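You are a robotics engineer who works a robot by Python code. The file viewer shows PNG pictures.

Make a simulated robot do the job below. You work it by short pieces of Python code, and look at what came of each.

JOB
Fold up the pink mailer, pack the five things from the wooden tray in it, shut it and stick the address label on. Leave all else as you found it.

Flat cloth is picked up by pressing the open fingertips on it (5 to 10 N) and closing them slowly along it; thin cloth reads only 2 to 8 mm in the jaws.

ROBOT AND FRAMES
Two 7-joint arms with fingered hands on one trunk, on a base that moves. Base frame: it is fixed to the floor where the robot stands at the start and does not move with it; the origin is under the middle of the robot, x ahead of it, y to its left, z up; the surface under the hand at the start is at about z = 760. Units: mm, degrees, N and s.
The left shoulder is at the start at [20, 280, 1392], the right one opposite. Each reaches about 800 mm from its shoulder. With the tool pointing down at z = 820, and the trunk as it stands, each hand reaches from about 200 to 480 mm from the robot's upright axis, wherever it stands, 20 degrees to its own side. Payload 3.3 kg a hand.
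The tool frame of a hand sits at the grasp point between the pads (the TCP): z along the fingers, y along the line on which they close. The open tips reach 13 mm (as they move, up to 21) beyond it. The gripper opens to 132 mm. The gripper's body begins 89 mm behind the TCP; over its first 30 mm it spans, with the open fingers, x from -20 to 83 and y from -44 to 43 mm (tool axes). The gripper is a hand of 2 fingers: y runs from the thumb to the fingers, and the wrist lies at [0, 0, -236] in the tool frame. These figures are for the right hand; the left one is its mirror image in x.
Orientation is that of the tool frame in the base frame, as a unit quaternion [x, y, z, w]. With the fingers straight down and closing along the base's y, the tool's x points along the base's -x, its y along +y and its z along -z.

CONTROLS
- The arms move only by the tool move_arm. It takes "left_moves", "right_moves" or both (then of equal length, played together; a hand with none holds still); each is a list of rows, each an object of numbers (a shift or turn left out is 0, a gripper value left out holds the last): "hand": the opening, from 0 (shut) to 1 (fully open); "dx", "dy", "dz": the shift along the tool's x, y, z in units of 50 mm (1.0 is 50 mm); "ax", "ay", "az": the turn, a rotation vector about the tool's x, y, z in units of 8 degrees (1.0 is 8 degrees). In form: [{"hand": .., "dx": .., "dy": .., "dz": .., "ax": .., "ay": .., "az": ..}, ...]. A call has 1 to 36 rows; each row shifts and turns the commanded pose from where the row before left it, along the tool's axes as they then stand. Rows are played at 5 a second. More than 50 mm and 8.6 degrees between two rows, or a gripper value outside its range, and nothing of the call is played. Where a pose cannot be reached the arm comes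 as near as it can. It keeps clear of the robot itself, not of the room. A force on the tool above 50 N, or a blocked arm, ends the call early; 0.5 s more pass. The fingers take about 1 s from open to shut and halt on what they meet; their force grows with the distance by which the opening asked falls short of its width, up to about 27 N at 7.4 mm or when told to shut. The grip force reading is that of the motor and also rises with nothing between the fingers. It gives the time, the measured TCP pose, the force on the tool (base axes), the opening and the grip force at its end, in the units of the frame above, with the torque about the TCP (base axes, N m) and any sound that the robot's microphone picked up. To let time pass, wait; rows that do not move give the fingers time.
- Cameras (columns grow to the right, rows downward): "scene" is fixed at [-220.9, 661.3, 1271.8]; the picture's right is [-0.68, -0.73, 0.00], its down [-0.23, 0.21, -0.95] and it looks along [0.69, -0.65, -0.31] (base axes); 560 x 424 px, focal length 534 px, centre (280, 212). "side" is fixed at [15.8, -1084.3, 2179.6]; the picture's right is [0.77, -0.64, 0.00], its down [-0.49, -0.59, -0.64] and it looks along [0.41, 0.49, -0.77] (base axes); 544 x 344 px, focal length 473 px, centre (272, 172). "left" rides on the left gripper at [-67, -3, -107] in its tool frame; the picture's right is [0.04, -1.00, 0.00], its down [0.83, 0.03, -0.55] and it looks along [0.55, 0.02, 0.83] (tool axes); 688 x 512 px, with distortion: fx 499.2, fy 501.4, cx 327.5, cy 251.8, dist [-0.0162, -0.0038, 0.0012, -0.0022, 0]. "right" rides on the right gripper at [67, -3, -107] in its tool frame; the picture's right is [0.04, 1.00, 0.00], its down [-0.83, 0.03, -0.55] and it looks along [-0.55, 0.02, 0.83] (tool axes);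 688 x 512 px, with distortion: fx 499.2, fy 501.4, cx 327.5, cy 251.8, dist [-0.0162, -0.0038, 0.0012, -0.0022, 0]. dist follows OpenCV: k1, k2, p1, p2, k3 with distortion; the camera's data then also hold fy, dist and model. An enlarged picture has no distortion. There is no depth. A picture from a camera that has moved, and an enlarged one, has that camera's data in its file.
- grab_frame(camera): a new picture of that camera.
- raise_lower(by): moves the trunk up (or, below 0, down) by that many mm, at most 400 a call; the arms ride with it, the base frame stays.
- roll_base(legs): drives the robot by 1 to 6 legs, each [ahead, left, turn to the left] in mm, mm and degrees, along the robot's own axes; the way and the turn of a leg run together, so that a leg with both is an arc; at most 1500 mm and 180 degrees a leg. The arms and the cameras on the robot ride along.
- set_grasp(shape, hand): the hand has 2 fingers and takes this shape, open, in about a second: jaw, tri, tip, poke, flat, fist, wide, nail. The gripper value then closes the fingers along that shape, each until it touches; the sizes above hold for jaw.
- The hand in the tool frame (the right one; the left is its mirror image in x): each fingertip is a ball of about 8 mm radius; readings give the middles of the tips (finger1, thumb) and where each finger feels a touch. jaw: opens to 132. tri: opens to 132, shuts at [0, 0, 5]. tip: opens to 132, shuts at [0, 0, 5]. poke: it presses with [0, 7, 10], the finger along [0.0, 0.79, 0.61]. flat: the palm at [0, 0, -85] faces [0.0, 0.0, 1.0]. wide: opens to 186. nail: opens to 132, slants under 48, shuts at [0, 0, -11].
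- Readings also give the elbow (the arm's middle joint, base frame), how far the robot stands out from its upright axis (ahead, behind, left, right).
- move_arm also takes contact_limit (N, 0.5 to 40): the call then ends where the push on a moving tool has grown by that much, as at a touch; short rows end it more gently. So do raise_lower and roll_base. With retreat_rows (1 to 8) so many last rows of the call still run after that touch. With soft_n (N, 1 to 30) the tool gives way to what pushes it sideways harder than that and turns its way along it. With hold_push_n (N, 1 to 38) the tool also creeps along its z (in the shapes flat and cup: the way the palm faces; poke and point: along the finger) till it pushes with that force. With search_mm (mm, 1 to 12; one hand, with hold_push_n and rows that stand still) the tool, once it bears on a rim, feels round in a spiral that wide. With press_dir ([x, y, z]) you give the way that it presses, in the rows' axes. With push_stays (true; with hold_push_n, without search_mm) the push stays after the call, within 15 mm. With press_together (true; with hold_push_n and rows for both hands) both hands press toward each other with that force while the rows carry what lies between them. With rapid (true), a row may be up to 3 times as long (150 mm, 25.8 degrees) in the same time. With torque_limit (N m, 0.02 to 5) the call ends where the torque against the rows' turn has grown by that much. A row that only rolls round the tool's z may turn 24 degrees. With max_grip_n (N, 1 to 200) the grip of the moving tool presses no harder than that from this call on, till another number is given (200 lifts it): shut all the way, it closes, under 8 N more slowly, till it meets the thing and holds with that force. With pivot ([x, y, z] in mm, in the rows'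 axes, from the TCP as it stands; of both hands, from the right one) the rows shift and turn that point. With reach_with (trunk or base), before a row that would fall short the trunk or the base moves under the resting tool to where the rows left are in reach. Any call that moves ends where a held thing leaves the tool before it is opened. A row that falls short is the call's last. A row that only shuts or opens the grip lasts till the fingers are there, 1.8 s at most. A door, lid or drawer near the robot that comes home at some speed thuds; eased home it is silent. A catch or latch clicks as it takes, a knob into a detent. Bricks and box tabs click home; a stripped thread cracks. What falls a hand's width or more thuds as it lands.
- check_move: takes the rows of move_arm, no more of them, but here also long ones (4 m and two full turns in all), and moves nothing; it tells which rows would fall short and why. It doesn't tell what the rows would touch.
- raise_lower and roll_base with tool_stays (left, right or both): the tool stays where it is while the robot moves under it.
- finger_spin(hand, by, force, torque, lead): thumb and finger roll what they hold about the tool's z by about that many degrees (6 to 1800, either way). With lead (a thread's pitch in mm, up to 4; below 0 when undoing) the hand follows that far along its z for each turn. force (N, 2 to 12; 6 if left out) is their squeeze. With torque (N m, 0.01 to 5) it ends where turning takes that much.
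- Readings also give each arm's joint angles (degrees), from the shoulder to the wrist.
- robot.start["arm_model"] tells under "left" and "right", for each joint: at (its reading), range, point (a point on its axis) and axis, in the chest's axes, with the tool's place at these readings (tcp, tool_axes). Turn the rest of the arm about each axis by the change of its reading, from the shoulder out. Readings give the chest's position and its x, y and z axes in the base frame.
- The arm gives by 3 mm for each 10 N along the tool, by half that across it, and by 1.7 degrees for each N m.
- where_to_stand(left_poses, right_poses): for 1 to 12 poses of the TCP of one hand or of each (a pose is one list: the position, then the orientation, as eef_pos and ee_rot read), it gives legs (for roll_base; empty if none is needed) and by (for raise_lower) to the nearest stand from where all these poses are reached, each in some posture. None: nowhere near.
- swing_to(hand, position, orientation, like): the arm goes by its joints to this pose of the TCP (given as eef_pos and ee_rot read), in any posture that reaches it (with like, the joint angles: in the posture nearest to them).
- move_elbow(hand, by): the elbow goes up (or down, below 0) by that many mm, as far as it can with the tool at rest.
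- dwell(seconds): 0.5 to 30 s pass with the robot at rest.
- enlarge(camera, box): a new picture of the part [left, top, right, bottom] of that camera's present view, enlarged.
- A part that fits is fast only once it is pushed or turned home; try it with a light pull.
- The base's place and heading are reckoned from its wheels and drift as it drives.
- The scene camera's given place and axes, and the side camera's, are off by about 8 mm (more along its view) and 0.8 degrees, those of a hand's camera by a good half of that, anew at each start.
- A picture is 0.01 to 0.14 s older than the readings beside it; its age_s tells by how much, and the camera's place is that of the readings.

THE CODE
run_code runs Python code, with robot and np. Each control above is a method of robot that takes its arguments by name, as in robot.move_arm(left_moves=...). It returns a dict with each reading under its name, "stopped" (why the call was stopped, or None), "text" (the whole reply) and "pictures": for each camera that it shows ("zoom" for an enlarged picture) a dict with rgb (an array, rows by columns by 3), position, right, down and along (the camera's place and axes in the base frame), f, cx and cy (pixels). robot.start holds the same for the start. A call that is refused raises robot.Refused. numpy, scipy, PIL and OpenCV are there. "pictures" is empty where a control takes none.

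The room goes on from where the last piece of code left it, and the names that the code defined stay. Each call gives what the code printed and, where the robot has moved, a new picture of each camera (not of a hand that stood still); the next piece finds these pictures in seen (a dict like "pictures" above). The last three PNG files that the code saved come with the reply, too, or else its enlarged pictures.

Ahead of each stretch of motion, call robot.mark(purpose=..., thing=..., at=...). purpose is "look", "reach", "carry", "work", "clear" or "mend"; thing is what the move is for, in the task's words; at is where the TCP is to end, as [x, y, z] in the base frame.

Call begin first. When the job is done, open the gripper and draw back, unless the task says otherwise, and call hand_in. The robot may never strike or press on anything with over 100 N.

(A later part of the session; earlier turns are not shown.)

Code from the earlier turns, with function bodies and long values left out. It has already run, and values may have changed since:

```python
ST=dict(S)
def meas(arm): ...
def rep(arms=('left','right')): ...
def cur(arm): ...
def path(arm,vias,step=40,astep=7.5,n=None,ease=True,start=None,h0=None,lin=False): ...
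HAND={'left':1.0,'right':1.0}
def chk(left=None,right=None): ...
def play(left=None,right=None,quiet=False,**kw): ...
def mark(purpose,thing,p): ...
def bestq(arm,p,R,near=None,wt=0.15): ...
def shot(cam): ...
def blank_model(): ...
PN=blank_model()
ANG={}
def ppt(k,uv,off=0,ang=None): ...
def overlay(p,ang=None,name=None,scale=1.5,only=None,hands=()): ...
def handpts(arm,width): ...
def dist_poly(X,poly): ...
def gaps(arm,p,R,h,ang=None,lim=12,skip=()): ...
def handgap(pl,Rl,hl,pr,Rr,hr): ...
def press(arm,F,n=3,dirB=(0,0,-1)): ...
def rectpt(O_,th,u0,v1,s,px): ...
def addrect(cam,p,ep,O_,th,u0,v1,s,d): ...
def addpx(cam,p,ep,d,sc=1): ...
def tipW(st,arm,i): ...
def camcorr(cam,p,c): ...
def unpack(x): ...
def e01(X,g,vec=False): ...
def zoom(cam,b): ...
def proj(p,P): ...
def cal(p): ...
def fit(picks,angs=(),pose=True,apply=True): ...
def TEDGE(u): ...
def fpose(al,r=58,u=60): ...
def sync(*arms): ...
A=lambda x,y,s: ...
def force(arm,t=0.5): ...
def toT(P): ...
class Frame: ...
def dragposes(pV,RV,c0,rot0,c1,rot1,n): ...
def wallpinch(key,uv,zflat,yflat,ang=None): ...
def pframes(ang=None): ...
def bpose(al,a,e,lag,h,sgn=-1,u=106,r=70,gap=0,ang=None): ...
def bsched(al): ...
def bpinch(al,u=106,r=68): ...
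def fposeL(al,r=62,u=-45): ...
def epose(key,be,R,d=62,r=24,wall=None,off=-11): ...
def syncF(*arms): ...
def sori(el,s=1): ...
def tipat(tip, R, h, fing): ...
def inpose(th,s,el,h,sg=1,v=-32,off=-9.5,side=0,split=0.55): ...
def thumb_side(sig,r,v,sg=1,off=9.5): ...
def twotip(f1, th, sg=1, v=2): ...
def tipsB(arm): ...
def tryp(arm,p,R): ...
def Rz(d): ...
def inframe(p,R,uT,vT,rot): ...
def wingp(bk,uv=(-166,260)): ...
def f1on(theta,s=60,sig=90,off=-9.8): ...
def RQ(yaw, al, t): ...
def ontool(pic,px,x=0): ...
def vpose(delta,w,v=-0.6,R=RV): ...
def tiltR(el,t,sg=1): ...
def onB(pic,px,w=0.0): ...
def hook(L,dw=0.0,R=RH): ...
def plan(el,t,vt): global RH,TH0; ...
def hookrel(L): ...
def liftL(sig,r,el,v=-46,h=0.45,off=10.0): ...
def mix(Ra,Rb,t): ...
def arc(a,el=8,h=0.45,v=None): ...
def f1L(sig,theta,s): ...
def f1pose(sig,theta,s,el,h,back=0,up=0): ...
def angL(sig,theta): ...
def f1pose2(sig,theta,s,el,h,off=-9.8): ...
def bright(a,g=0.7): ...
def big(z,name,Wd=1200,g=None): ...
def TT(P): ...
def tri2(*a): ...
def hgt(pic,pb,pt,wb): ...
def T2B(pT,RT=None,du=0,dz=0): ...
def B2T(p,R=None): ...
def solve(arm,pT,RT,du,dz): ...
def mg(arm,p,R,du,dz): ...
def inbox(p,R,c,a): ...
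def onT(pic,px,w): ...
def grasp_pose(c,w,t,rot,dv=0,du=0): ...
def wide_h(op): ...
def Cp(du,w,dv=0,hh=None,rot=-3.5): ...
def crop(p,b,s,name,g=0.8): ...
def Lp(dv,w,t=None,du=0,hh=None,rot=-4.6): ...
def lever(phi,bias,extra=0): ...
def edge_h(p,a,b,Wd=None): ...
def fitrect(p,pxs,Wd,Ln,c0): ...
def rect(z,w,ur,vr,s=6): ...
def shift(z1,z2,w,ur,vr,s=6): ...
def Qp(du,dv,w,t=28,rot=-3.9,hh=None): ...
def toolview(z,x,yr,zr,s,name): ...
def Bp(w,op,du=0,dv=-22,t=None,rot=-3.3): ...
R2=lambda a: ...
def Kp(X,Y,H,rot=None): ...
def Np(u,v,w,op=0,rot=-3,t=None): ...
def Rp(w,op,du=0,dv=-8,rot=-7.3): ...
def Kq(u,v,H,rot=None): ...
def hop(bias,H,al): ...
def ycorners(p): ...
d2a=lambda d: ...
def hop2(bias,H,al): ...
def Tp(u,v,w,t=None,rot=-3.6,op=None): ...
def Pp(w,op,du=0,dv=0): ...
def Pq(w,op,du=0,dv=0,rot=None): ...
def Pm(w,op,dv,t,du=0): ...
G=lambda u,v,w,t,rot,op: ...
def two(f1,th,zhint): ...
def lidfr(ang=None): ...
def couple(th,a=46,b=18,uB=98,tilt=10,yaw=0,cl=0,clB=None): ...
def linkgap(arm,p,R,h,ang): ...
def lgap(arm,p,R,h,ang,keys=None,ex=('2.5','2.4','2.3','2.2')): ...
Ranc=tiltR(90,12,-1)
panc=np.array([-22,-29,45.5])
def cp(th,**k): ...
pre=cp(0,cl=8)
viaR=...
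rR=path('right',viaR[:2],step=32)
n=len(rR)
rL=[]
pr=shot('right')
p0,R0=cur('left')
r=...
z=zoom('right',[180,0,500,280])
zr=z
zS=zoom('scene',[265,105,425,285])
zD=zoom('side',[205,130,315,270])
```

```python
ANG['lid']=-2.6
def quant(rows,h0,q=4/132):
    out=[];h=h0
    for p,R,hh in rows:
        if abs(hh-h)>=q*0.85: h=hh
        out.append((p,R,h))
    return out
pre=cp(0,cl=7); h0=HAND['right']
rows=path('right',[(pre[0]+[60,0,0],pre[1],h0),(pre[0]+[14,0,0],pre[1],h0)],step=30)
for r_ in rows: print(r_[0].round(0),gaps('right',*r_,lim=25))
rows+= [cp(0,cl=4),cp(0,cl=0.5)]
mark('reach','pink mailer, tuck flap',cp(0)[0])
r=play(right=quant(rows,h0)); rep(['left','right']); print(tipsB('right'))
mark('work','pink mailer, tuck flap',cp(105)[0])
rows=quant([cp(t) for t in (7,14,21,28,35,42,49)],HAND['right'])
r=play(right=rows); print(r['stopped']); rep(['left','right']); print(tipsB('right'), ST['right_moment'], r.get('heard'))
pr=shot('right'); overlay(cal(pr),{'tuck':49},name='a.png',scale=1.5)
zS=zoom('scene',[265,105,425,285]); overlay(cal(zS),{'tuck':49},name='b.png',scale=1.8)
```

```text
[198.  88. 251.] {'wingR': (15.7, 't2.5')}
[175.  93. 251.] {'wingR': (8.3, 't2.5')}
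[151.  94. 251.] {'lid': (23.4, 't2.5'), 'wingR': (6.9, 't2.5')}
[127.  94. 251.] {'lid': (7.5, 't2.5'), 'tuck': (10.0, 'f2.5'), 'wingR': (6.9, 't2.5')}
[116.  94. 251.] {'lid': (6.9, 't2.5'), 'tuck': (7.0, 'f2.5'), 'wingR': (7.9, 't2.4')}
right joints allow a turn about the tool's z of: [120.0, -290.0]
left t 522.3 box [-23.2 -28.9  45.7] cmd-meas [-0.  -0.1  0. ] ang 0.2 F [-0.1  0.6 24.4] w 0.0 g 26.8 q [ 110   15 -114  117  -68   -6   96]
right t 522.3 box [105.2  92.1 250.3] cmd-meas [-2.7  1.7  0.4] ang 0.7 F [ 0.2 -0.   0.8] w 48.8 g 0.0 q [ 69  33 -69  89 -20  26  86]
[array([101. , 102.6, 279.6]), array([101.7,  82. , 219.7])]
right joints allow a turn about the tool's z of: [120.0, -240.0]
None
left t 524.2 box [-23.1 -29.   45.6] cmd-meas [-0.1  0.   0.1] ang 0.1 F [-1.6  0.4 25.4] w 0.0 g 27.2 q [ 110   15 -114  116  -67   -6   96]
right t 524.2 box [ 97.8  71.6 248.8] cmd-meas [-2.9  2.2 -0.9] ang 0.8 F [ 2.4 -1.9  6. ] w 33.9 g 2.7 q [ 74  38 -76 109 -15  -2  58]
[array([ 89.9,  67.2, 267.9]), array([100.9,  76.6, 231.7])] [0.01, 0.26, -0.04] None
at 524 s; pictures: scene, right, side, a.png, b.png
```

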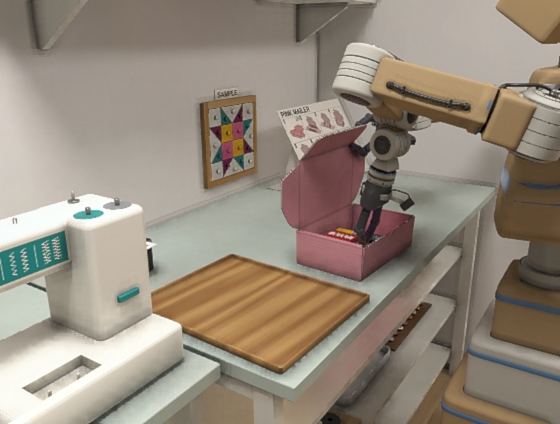

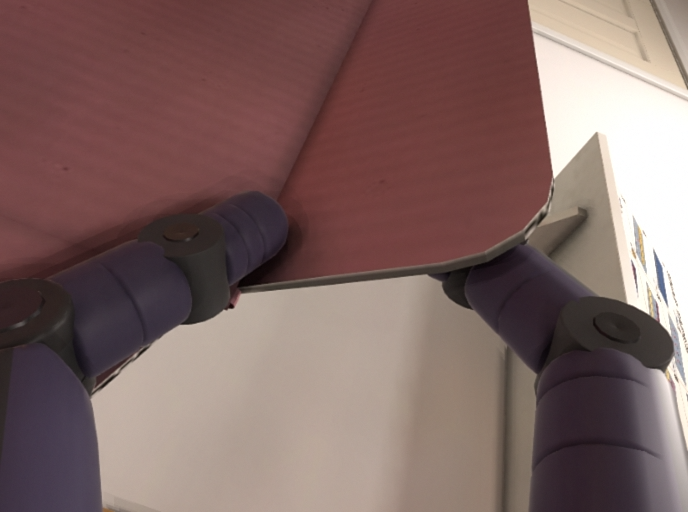

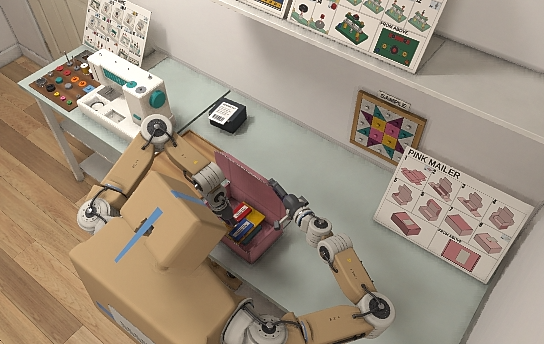

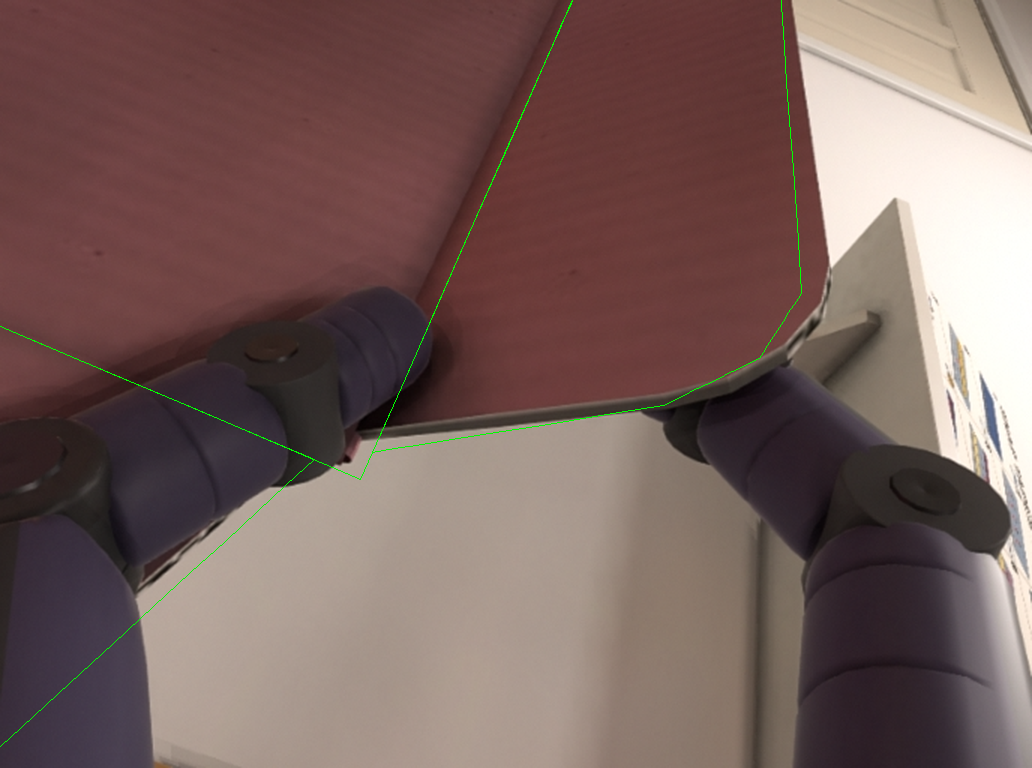

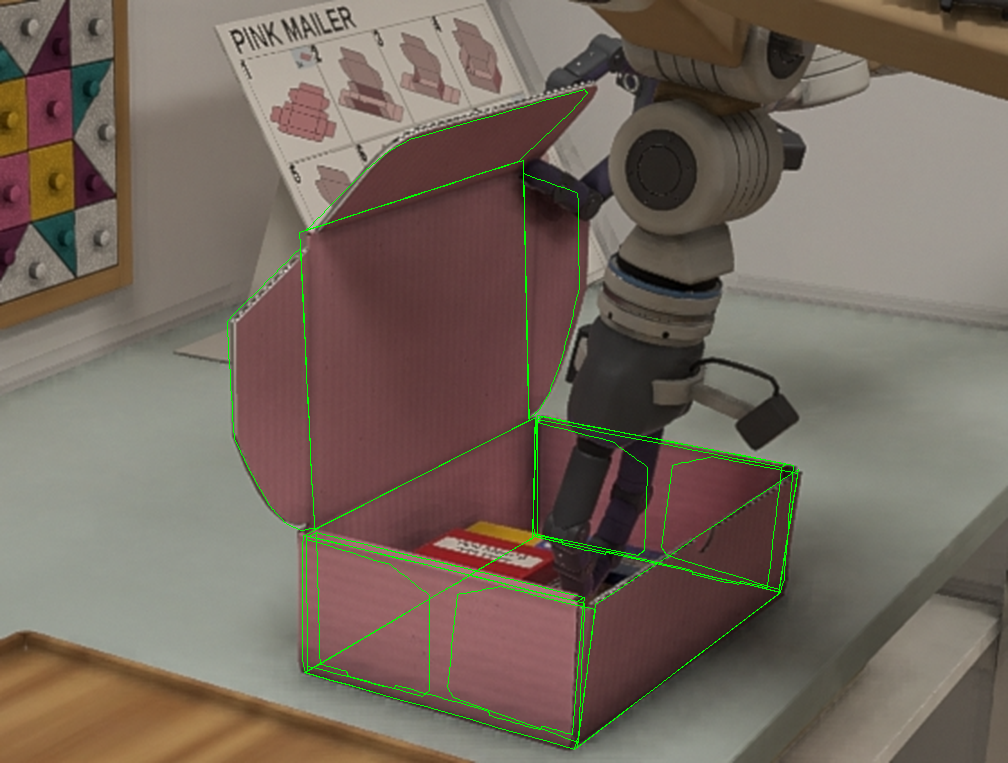

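```python
mark('work','pink mailer, tuck flap',cp(105)[0])
rows=quant([cp(t) for t in (56,63,70,77,84,91,98)],HAND['right'])
r=play(right=rows); print(r['stopped']); rep(['left','right']); print(tipsB('right'), ST['right_moment'], r.get('heard'))
pr=shot('right'); overlay(cal(pr),{'tuck':98},name='a.png',scale=1.5)
zS=zoom('scene',[265,105,425,285]); overlay(cal(zS),{'tuck':98},name='b.png',scale=1.8)
```

```text
STOPPED: stopped in row 7 (right hand): the held thing left the tool; the commanded pose is now the measured one
right joints allow a turn about the tool's z of: [190.0, -170.0]|stopped in row 7 (right hand): the held thing left the tool; the commanded pose is now the measured one
stopped in row 7 (right hand): the held thing left the tool; the commanded pose is now the measured one
left t 526.4 box [-23.1 -29.   45.6] cmd-meas [-0.1  0.   0.1] ang 0.1 F [-0.9  0.8 25.1] w 0.0 g 27.2 q [ 110   15 -114  116  -67   -6   96]
right t 526.4 box [ 89.9  58.4 236.1] cmd-meas [0. 0. 0.] ang 0.0 F [ 0.4 -1.6  3.7] w 33.2 g 0.0 q [ 60  33 -84 120  17 -30  -6]
[array([ 70.9,  42.1, 250.5]), array([ 98.1,  78. , 223.7])] [0.05, 0.09, 0.02] None
at 526 s; pictures: scene, right, side, a.png, b.png
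```

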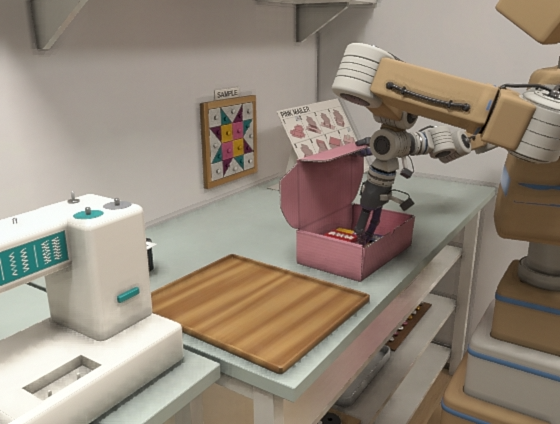

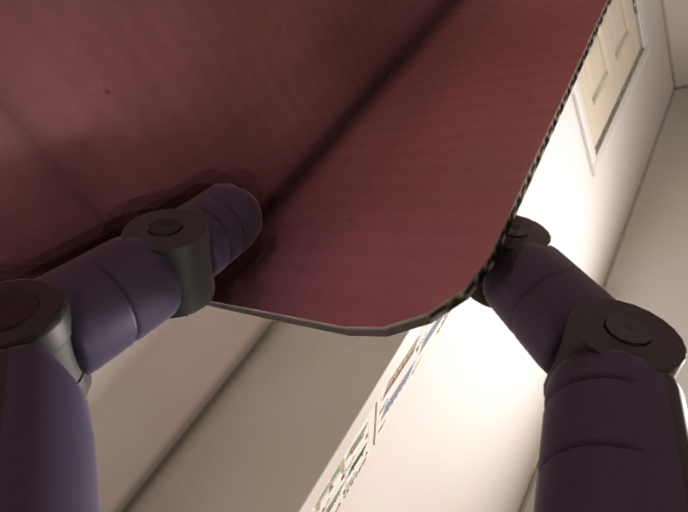

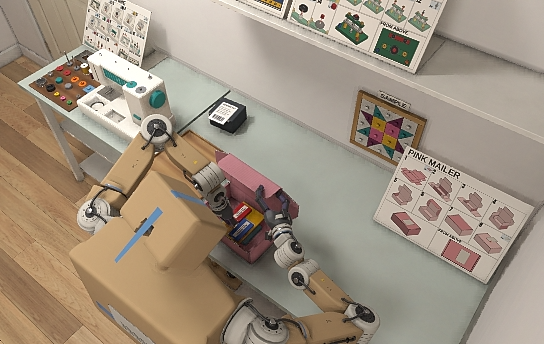

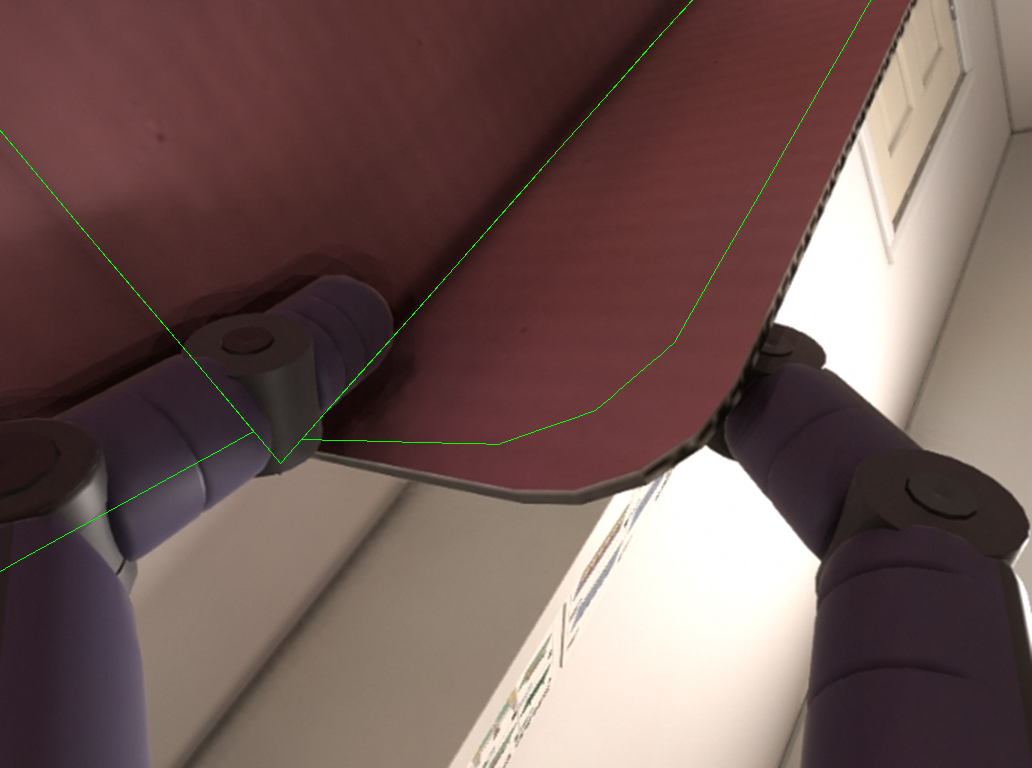

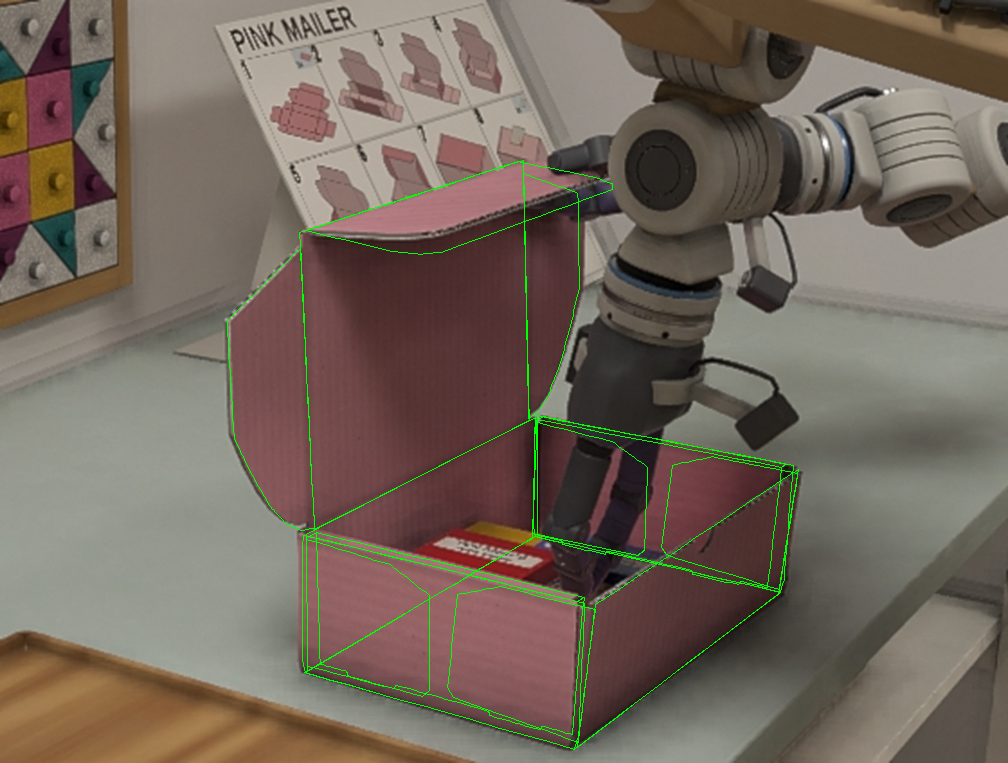

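```python
def pgap(arm,p,R,h,key,ang):
    pts,rad,nm=handpts(arm,h*132); X=np.asarray(pts)@R.T+p; Rk,tk=pframes(ang)[key]
    d=dist_poly((X-tk)@Rk,PN[key][3])-np.asarray(rad)-0.9; i=d.argmin(); return float(d[i]),nm[i]
def wingpose(arm,th,d=44,s=52,el=35,az=0,cl=0,lid=None):
    sg=1 if arm=='right' else -1; key='wingR' if sg>0 else 'wingL'; ang={key:th}
    if lid is not None: ang['lid']=lid
    R=Rz(sg*az)@sori(el,sg)
    q=ppt(key,(sg*(117.8+d),159.8+s),0,ang); no=ppt(key,(sg*(117.8+d),159.8+s),-1,ang)-q
    o=20.
    for _ in range(6):
        p=q+o*no-5*R[:,2]; g,nm=pgap(arm,p,R,0,key,ang); o-=g-cl
    return p,R,0.0
AZ=lambda th: np.interp(th,[0,50,145],[16,2,-28])
for th in (0,20,45,70,95,120,145):
    p,R,h=wingpose('right',th,az=AZ(th)); q=bestq('right',p,R)
    print(th,p.round(0),R[:,2].round(2),pgap('right',p,R,0,'wingR',{'wingR':th})[1],gaps('right',p,R,h,{'wingR':th,'tuck':42},lim=30),handgap(*meas_b('left'),0,p,R,h) if 'meas_b' in globals() else handgap(*cur('left'),0,p,R,h),q[0],q[1])
w0=wingpose('right',0,az=16,cl=9)
ex=[cp(80,uB=102,cl=0,clB=1),cp(66,uB=110,cl=1,clB=3),cp(52,uB=124,cl=4,clB=5)]
hN=HAND['right']; ex=[(a,b,hN) for a,b,_ in ex]
Rm=mix(ex[-1][1],w0[1],0.55)
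via=ex+[(np.array([158,80,260.]),mix(ex[-1][1],w0[1],0.25),hN),(np.array([185,108,250.]),Rm,0.1),(np.array([178,118,190.]),w0[1],0.02),(w0[0],w0[1],0.02)]
rowsX=path('right',via,step=28)
for r_ in rowsX: print(r_[0].round(0),round(r_[2]*132),gaps('right',*r_,{'tuck':45},lim=18))
chk(right=rowsX+[wingpose('right',t,az=AZ(t)) for t in range(0,146,12)])
```

```text
0 [166. 100. 131.] [-0.79 -0.23 -0.57] f0.5 {'wingR': (-0.1, 'f0.5')} (179.7, 'f0.5', 'f2.5') [  95.   16. -108.   51.  -39.   59.   48.] 39
20 [167.  83. 132.] [-0.81 -0.15 -0.57] f2.5 {'wingR': (-0.1, 'f2.5')} (171.0, 'f0.5', 'f2.5') [  94.   26. -101.   70.  -37.   44.   56.] 46
45 [162.  65. 134.] [-0.82 -0.05 -0.57] f2.5 {'wingR': (-0.1, 'f2.5')} (156.9, 'f0.4', 'f2.5') [ 90.  34. -94.  86. -37.  29.  64.] 47
70 [150.  49. 135.] [-0.82  0.06 -0.57] f2.5 {'wingR': (-0.1, 'f2.5')} (139.4, 'f0.4', 'f2.5') [ 86.  37. -88.  98. -37.  14.  72.] 46
95 [132.  40. 135.] [-0.8   0.17 -0.57] f2.5 {'wingR': (-0.1, 'f2.5')} (121.3, 'f0.3', 'f2.5') [ 82.  36. -84. 106. -37.  -1.  80.] 38
120 [112.  40. 135.] [-0.77  0.28 -0.57] f2.5 {'wingR': (-0.1, 'f2.5')} (107.2, 'f0.3', 'f2.5') [ 72.  31. -70. 110. -47. -17.  84.] 34
145 [ 93.  48. 135.] [-0.72  0.38 -0.57] f2.5 {'lid': (24.9, 'f2.5'), 'wingR': (-0.1, 'f2.5')} (100.5, 'f0.4', 't2.5') [ 73.  26. -73. 110. -46. -28.  92.] 34
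[ 90.  60. 236.] 35 {'lid': (2.5, 't2.5'), 'tuck': (10.9, 't2.5'), 'wingR': (4.1, 't2.1')}
[ 92.  62. 237.] 35 {'lid': (1.5, 't2.5'), 'tuck': (11.6, 't2.5'), 'wingR': (3.1, 't2.1')}
[ 94.  64. 238.] 35 {'lid': (1.5, 't2.5'), 'tuck': (9.5, 'f2.5'), 'wingR': (3.0, 't2.1')}
[ 98.  66. 241.] 35 {'lid': (2.3, 't2.5'), 'tuck': (4.7, 'f2.5'), 'wingR': (3.5, 't2.2')}
[103.  67. 243.] 35 {'lid': (3.6, 't2.5'), 'tuck': (-0.8, 'f1.5'), 'wingR': (4.4, 't2.3')}
[108.  68. 246.] 35 {'lid': (4.7, 't2.5'), 'tuck': (-7.3, 'f2.1'), 'wingR': (5.1, 't2.4')}
[115.  70. 248.] 35 {'lid': (5.5, 't2.5'), 'tuck': (-8.0, 'f2.5'), 'wingR': (5.5, 't2.5')}
[130.  73. 252.] 35 {'lid': (10.5, 't2.5'), 'tuck': (0.4, 'f2.5'), 'wingR': (4.5, 't2.5')}
[157.  80. 260.] 35 {'wingR': (10.7, 't2.5')}
[178.  97. 256.] 22 {}
[185. 110. 246.] 12 {}
[182. 116. 222.] 7 {'wingR': (16.1, 't2.5')}
[178. 118. 193.] 3 {'wingR': (14.6, 'f2.2')}
[174. 117. 168.] 3 {'wingR': (14.4, 'f1.5')}
[169. 112. 142.] 3 {'wingR': (11.3, 'f1.5')}
[166. 109. 131.] 3 {'wingR': (8.8, 'f1.5')}
right_moves 29 every row is in reach
right fingertips at the last pose, as now bent (base frame): [[583.0, -349.0, 913.0], [574.0, -379.0, 872.0]]
at 526 s; pictures: scene, side
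```

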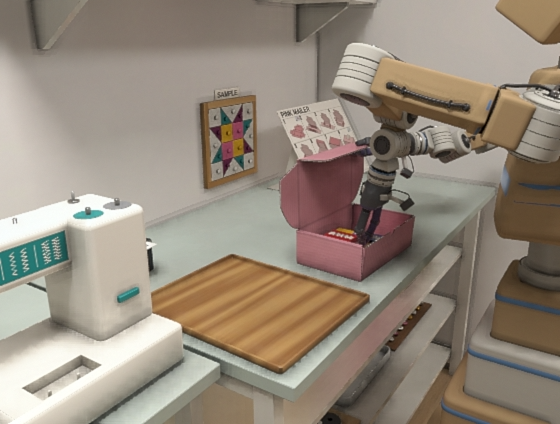

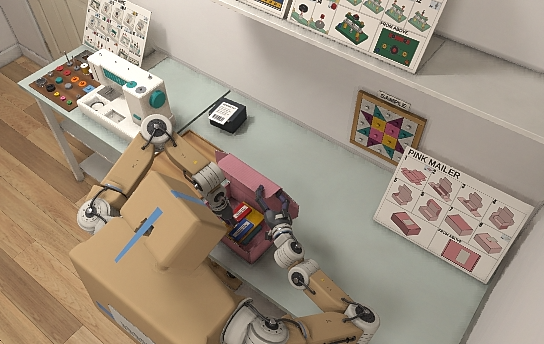

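```python
AZ=lambda th: np.interp(th,[0,50,145],[24,5,-28])
WP=lambda arm,th,**k: wingpose(arm,th,d=49,s=36,az=AZ(th),**k)
for th in (0,15,45,95,145):
    p,R,h=WP('right',th); print(th,p.round(0),pgap('right',p,R,0,'wingR',{'wingR':th})[1],gaps('right',p,R,h,{'wingR':th,'tuck':42},lim=30),bestq('right',p,R)[1])
w0=WP('right',0,cl=7)
via=ex+[(np.array([158,80,260.]),mix(ex[-1][1],w0[1],0.25),hN),(np.array([185,108,248.]),mix(ex[-1][1],w0[1],0.55),0.1),(np.array([180,118,180.]),w0[1],0.02),(w0[0],w0[1],0.02)]
rowsX=path('right',via,step=28)
chk(right=rowsX+[WP('right',t) for t in range(0,146,12)])
mark('clear','pink mailer, tuck flap',rowsX[8][0])
r=play(right=rowsX[:9]); print(r['stopped'])
if r['stopped'] is None:
    mark('reach','pink mailer, right wing',w0[0])
    r=play(right=rowsX[9:]); print(r['stopped'])
rep(['left','right'])
zS=zoom('scene',[265,105,425,285]); overlay(cal(zS),{'tuck':42},name='b.png',scale=1.8)
```

```text
0 [171.  99. 115.] f1.5 {'wingR': (-0.1, 'f1.5')} 26
15 [172.  86. 116.] f2.5 {'wingR': (-0.1, 'f2.5')} 40
45 [166.  61. 118.] f2.5 {'wingR': (-0.1, 'f2.5')} 48
95 [132.  35. 120.] f2.5 {'beR': (29.0, 't2.5'), 'wingR': (-0.1, 'f2.5'), 'sideR': (22.8, 't2.5'), 'stripR': (22.8, 't2.5'), 'inR': (24.4, 't2.5')} 39
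145 [ 89.  45. 119.] f2.5 {'lid': (27.8, 'f2.5'), 'beR': (24.9, 't1.3'), 'wingR': (-0.1, 'f2.5'), 'sideR': (18.5, 't1.2'), 'stripR': (18.4, 't1.3'), 'inR': (18.4, 't1.3')} 34
right_moves 30 every row is in reach
right fingertips at the last pose, as now bent (base frame): [[578.0, -345.0, 898.0], [570.0, -376.0, 856.0]]
right joints allow a turn about the tool's z of: [120.0, -260.0]
None
right joints allow a turn about the tool's z of: [130.0, -270.0]
None
left t 531.4 box [-23.  -28.8  45.6] cmd-meas [-0.2 -0.2  0.1] ang 0.1 F [-1.3 -0.9 25.2] w 0.0 g 26.7 q [ 110   15 -114  117  -68   -6   96]
right t 531.4 box [169.2 106.1 114.3] cmd-meas [ 1.3 -0.3  0.7] ang 0.4 F [ 0.4 -0.2 -0.1] w 3.0 g 0.0 q [  93    4 -123   28  -32   81   45]
at 531 s; pictures: scene, right, side, b.png
```

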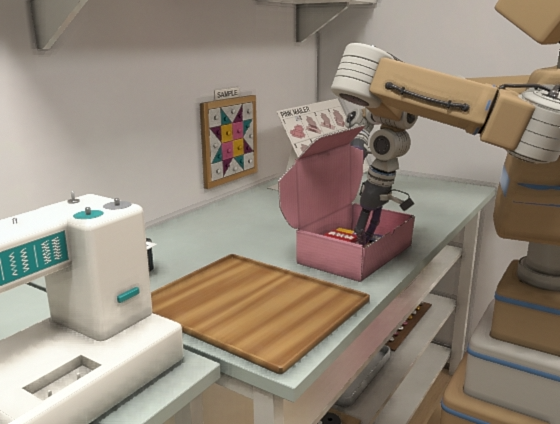

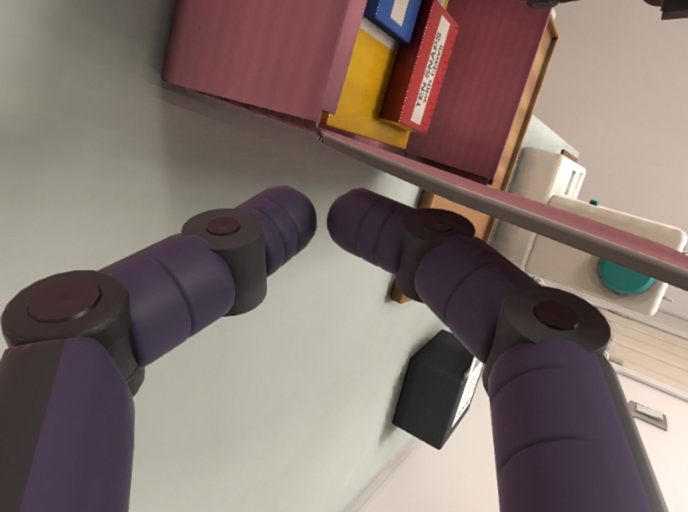

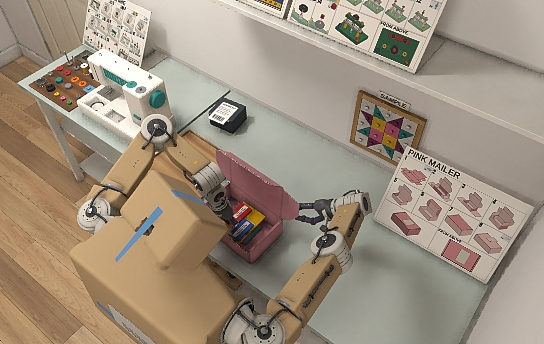

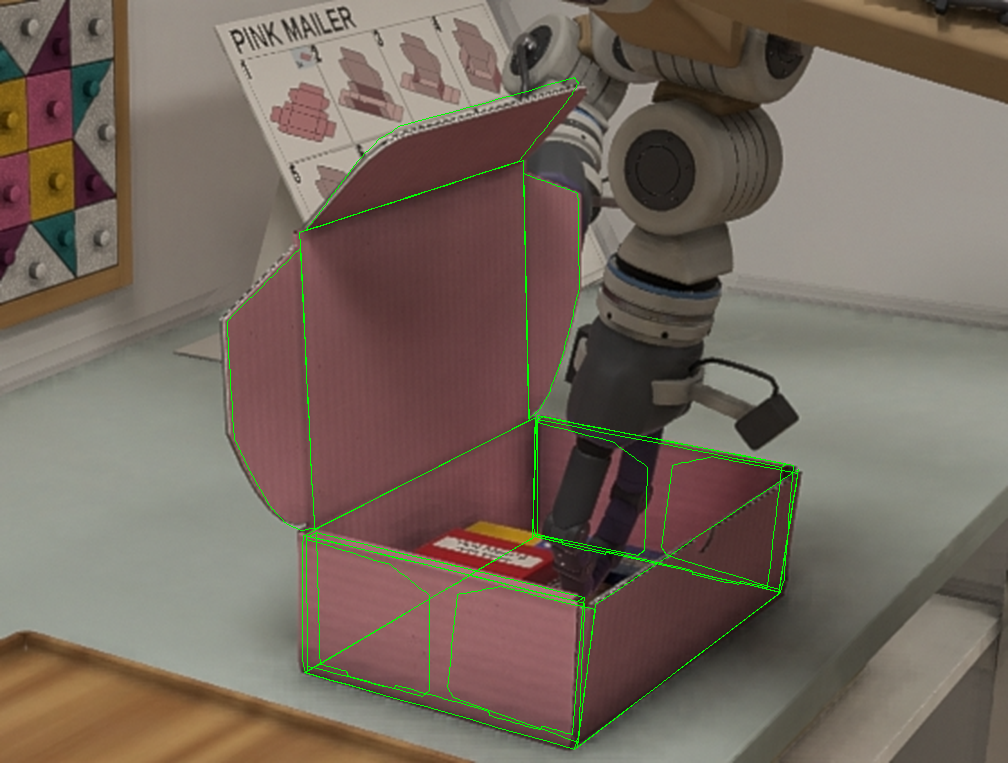

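```python
ANG['tuck']=47; ANG['lid']=-3.0
mark('work','pink mailer, right wing',WP('right',134)[0])
r=play(right=[WP('right',0,cl=2)]+[WP('right',t) for t in (6,14,23,33,44,56,68)]); print(r['stopped']); rep(['left','right']); print(tipsB('right'))
zD=zoom('side',[205,130,315,270]); overlay(cal(zD),{'wingR':68},name='c.png',scale=1.8)
zS=zoom('scene',[265,105,425,285]); overlay(cal(zS),{'wingR':68},name='b.png',scale=1.8)
```

```text
right joints allow a turn about the tool's z of: [120.0, -260.0]
None
left t 533.5 box [-22.8 -28.9  45.6] cmd-meas [-0.4 -0.   0.1] ang 0.1 F [-0.9 -0.7 24.8] w 0.0 g 26.9 q [ 110   15 -114  117  -68   -6   96]
right t 533.5 box [155.1  45.8 115.7] cmd-meas [-2.  -0.5  3.5] ang 0.4 F [ 1.7  2.6 -1.1] w 0.0 g 27.0 q [ 80  37 -82  96 -42  14  65]
[array([148.4,  45.9, 117.1]), array([154.2,  45.7, 109. ])]
at 534 s; pictures: scene, right, side, c.png, b.png
```

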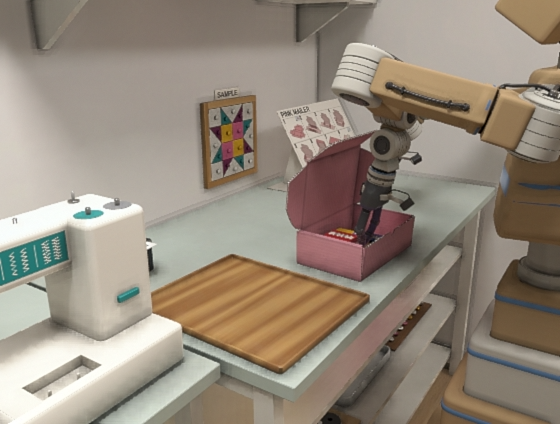

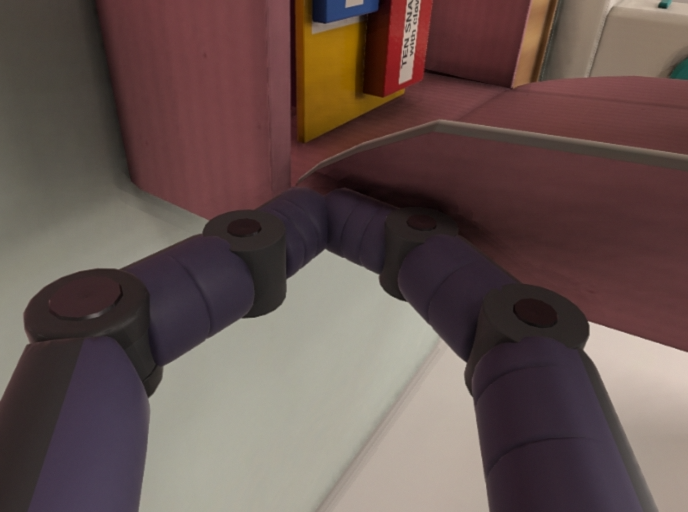

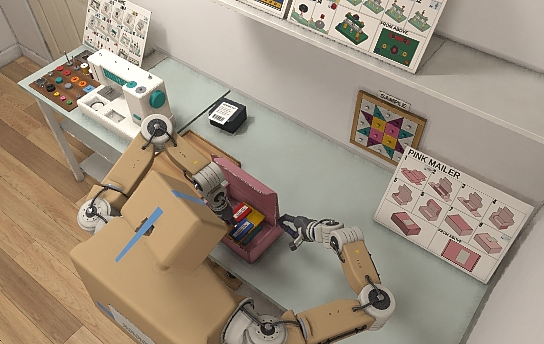

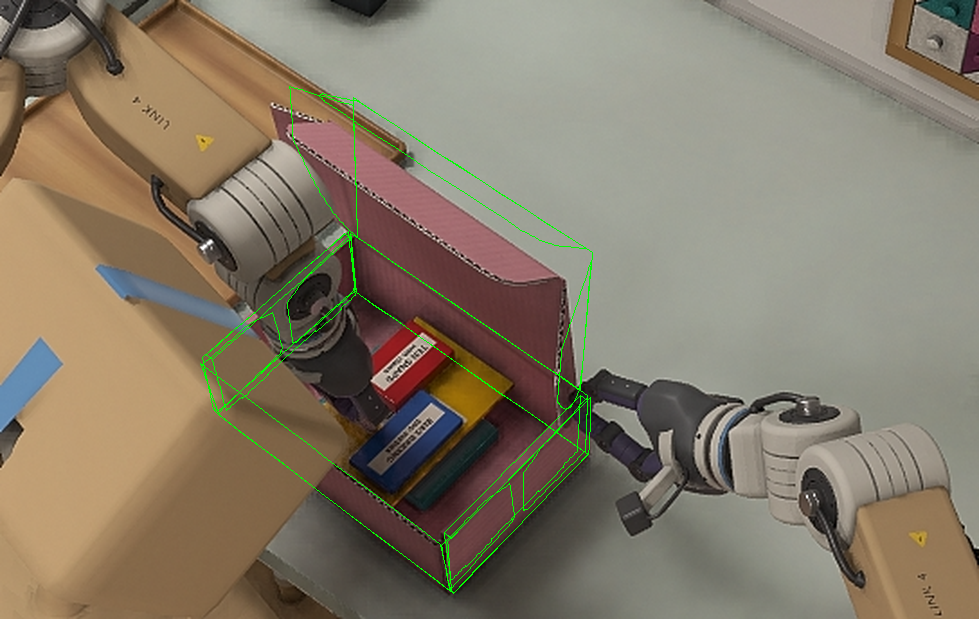

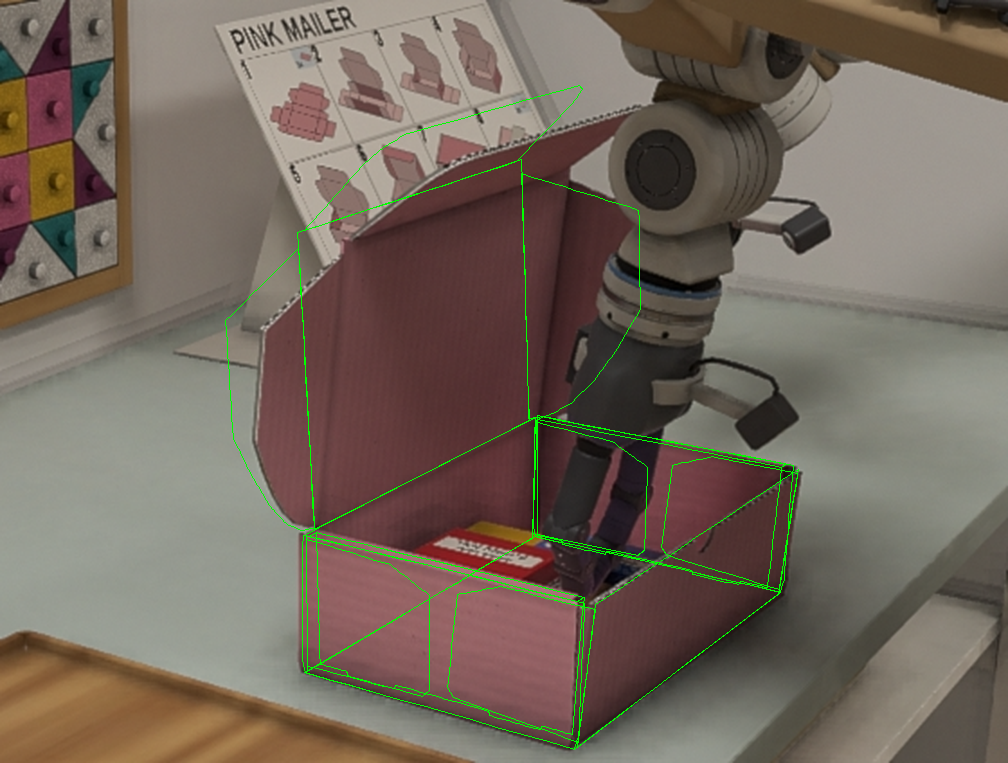

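```python
pr=shot('right')
picks=[(zS,(343/1.8,243/1.8),'lid',(-117.8,320.2)),(zS,(264/1.8,329/1.8),'wingL',(-186,288.8)),(zS,(256/1.8,441/1.8),'wingL',(-186,229)),(zD,(563/1.8,279/1.8),'lid',(117.8,320.2)),(zD,(556/1.8,403/1.8),'wingR',(186,229)),(pr,(437,127),'wingR',(186,229)),(zD,(273/1.8,104/1.8),'wingL',(-186,288.8))]
old=dict(ANG)
x=fit(picks,angs=('lid','wingR','back'),pose=False,apply=False)
x=fit(picks,angs=('lid','wingR'),pose=False,apply=False)
an={'lid':x[3],'wingR':x[4]}
overlay(cal(pr),an,name='a.png',scale=1.5); overlay(cal(zD),an,name='c.png',scale=1.8)
print(gaps('left',*cur('left'),0,an,lim=60))
```

```text
shift [-0.  0.  0.] {'lid': 15.0, 'wingR': 65.9, 'back': 83.0} res [ 0.4  2.3  5.   3.9 11.8  1.4  1.4]
shift [-0.  0.  0.] {'lid': 6.1, 'wingR': 61.9} res [ 1.7  1.1  1.6  4.7 13.2  3.8  2.4]
{'base': (32.4, 'f2.5'), 'front': (38.6, 't0.5'), 'tuck': (41.0, 'wrist'), 'feL': (50.2, 't0.5'), 'sideL': (52.4, 't0.5'), 'stripL': (45.6, 't0.5'), 'inL': (45.6, 't0.5'), 'table': (34.4, 'f2.5')}
at 534 s; pictures: a.png, c.png
```

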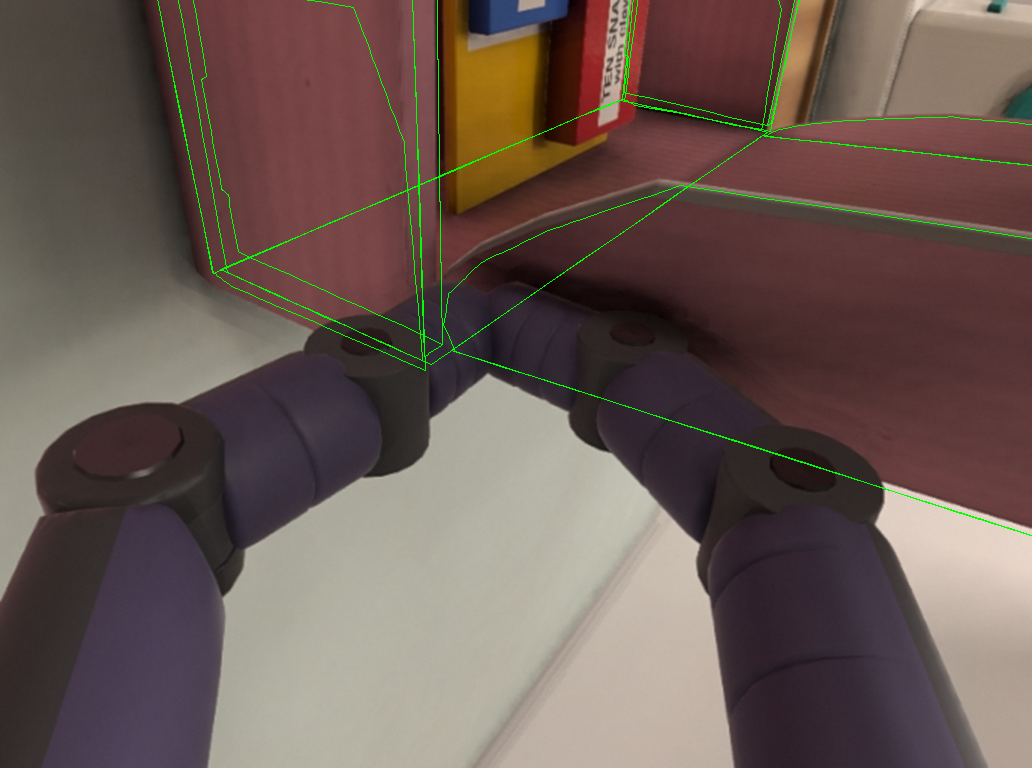

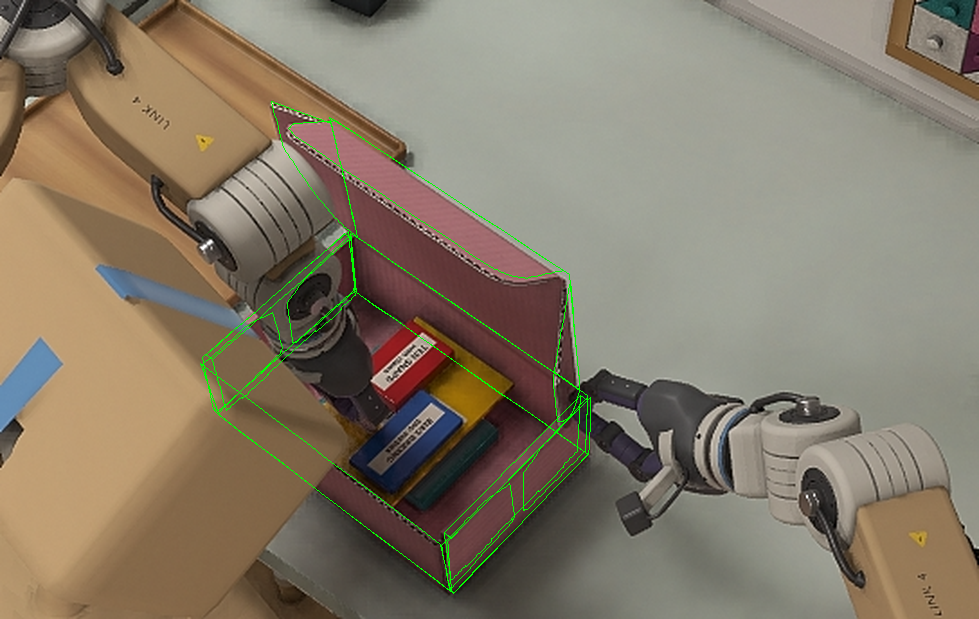

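```python
WP=lambda arm,th,**k: wingpose(arm,th,d=49,s=38,az=AZ(th),**k)
mark('work','pink mailer, right wing',WP('right',134)[0])
r=play(right=[WP('right',t) for t in (78,88,98,108,117,126,134)],contact_limit=12); print(r['stopped']); rep(['left','right']); print(tipsB('right'))
zD=zoom('side',[205,130,315,270]); overlay(cal(zD),{'wingR':134},name='c.png',scale=1.8)
pr=shot('right'); overlay(cal(pr),{'wingR':134},name='a.png',scale=1.5)
```

```text
right joints allow a turn about the tool's z of: [90.0, -280.0]
None
left t 536.4 box [-22.8 -28.9  45.6] cmd-meas [-0.4 -0.   0.1] ang 0.1 F [-1.8 -1.  25.5] w 0.0 g 26.8 q [ 110   15 -114  116  -68   -6   96]
right t 536.4 box [ 99.2  39.5 119.3] cmd-meas [-2.  -0.   2.2] ang 0.3 F [ 2.1 -0.7  1.1] w 0.0 g 26.7 q [ 75  30 -80 112 -40 -24  89]
[array([ 93. ,  42.3, 120.7]), array([ 98.3,  39.8, 112.6])]
at 536 s; pictures: scene, right, side, c.png, a.png
```

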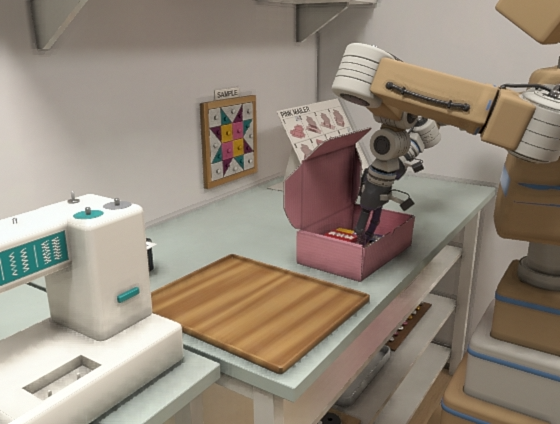

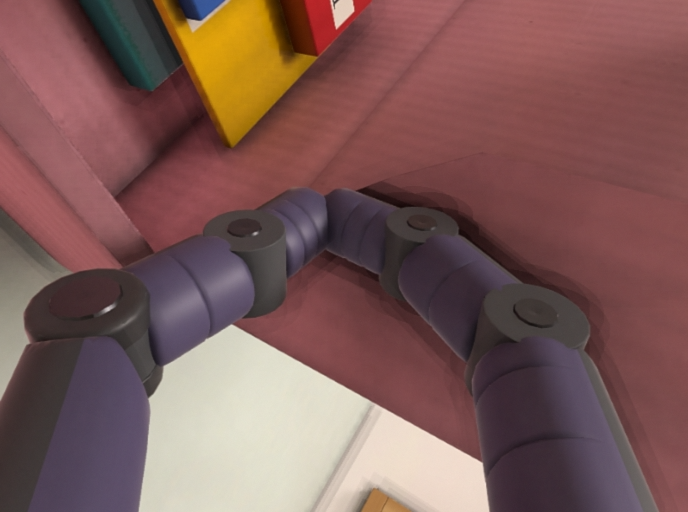

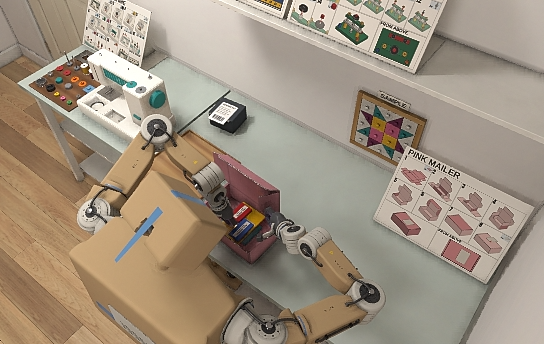

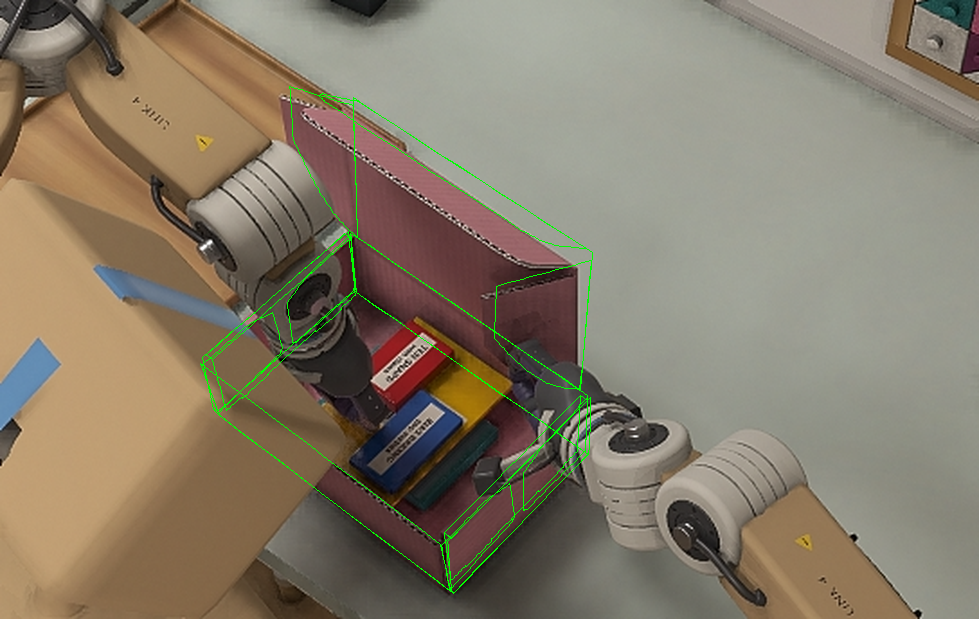

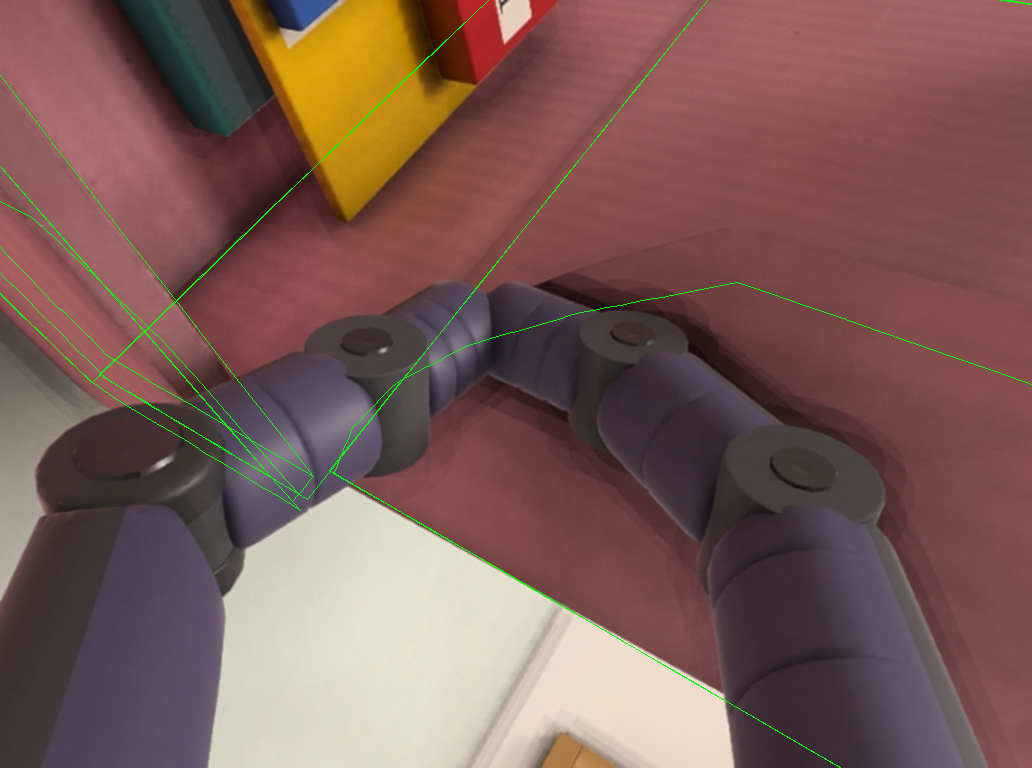

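```python
zS=zoom('scene',[265,105,425,285])
picks=[(zD,(575/1.8,266/1.8),'lid',(117.8,320.2)),(zD,(484/1.8,297/1.8),'wingR',(186,288.8)),(pr,(722/1.5,229/1.5),'wingR',(186,229)),(zD,(281/1.8,97/1.8),'wingL',(-186,288.8))]
x=fit(picks,angs=('lid','wingR'),pose=False,apply=False)
an={'lid':x[3],'wingR':x[4]}
overlay(cal(zS),an,name='a.png',scale=1.8); overlay(cal(zD),an,name='c.png',scale=1.8)
```

```text
shift [-0. -0. -0.] {'lid': 2.7, 'wingR': 136.3} res [1.7 0.4 2.4 3. ]
at 536 s; pictures: a.png, c.png
```

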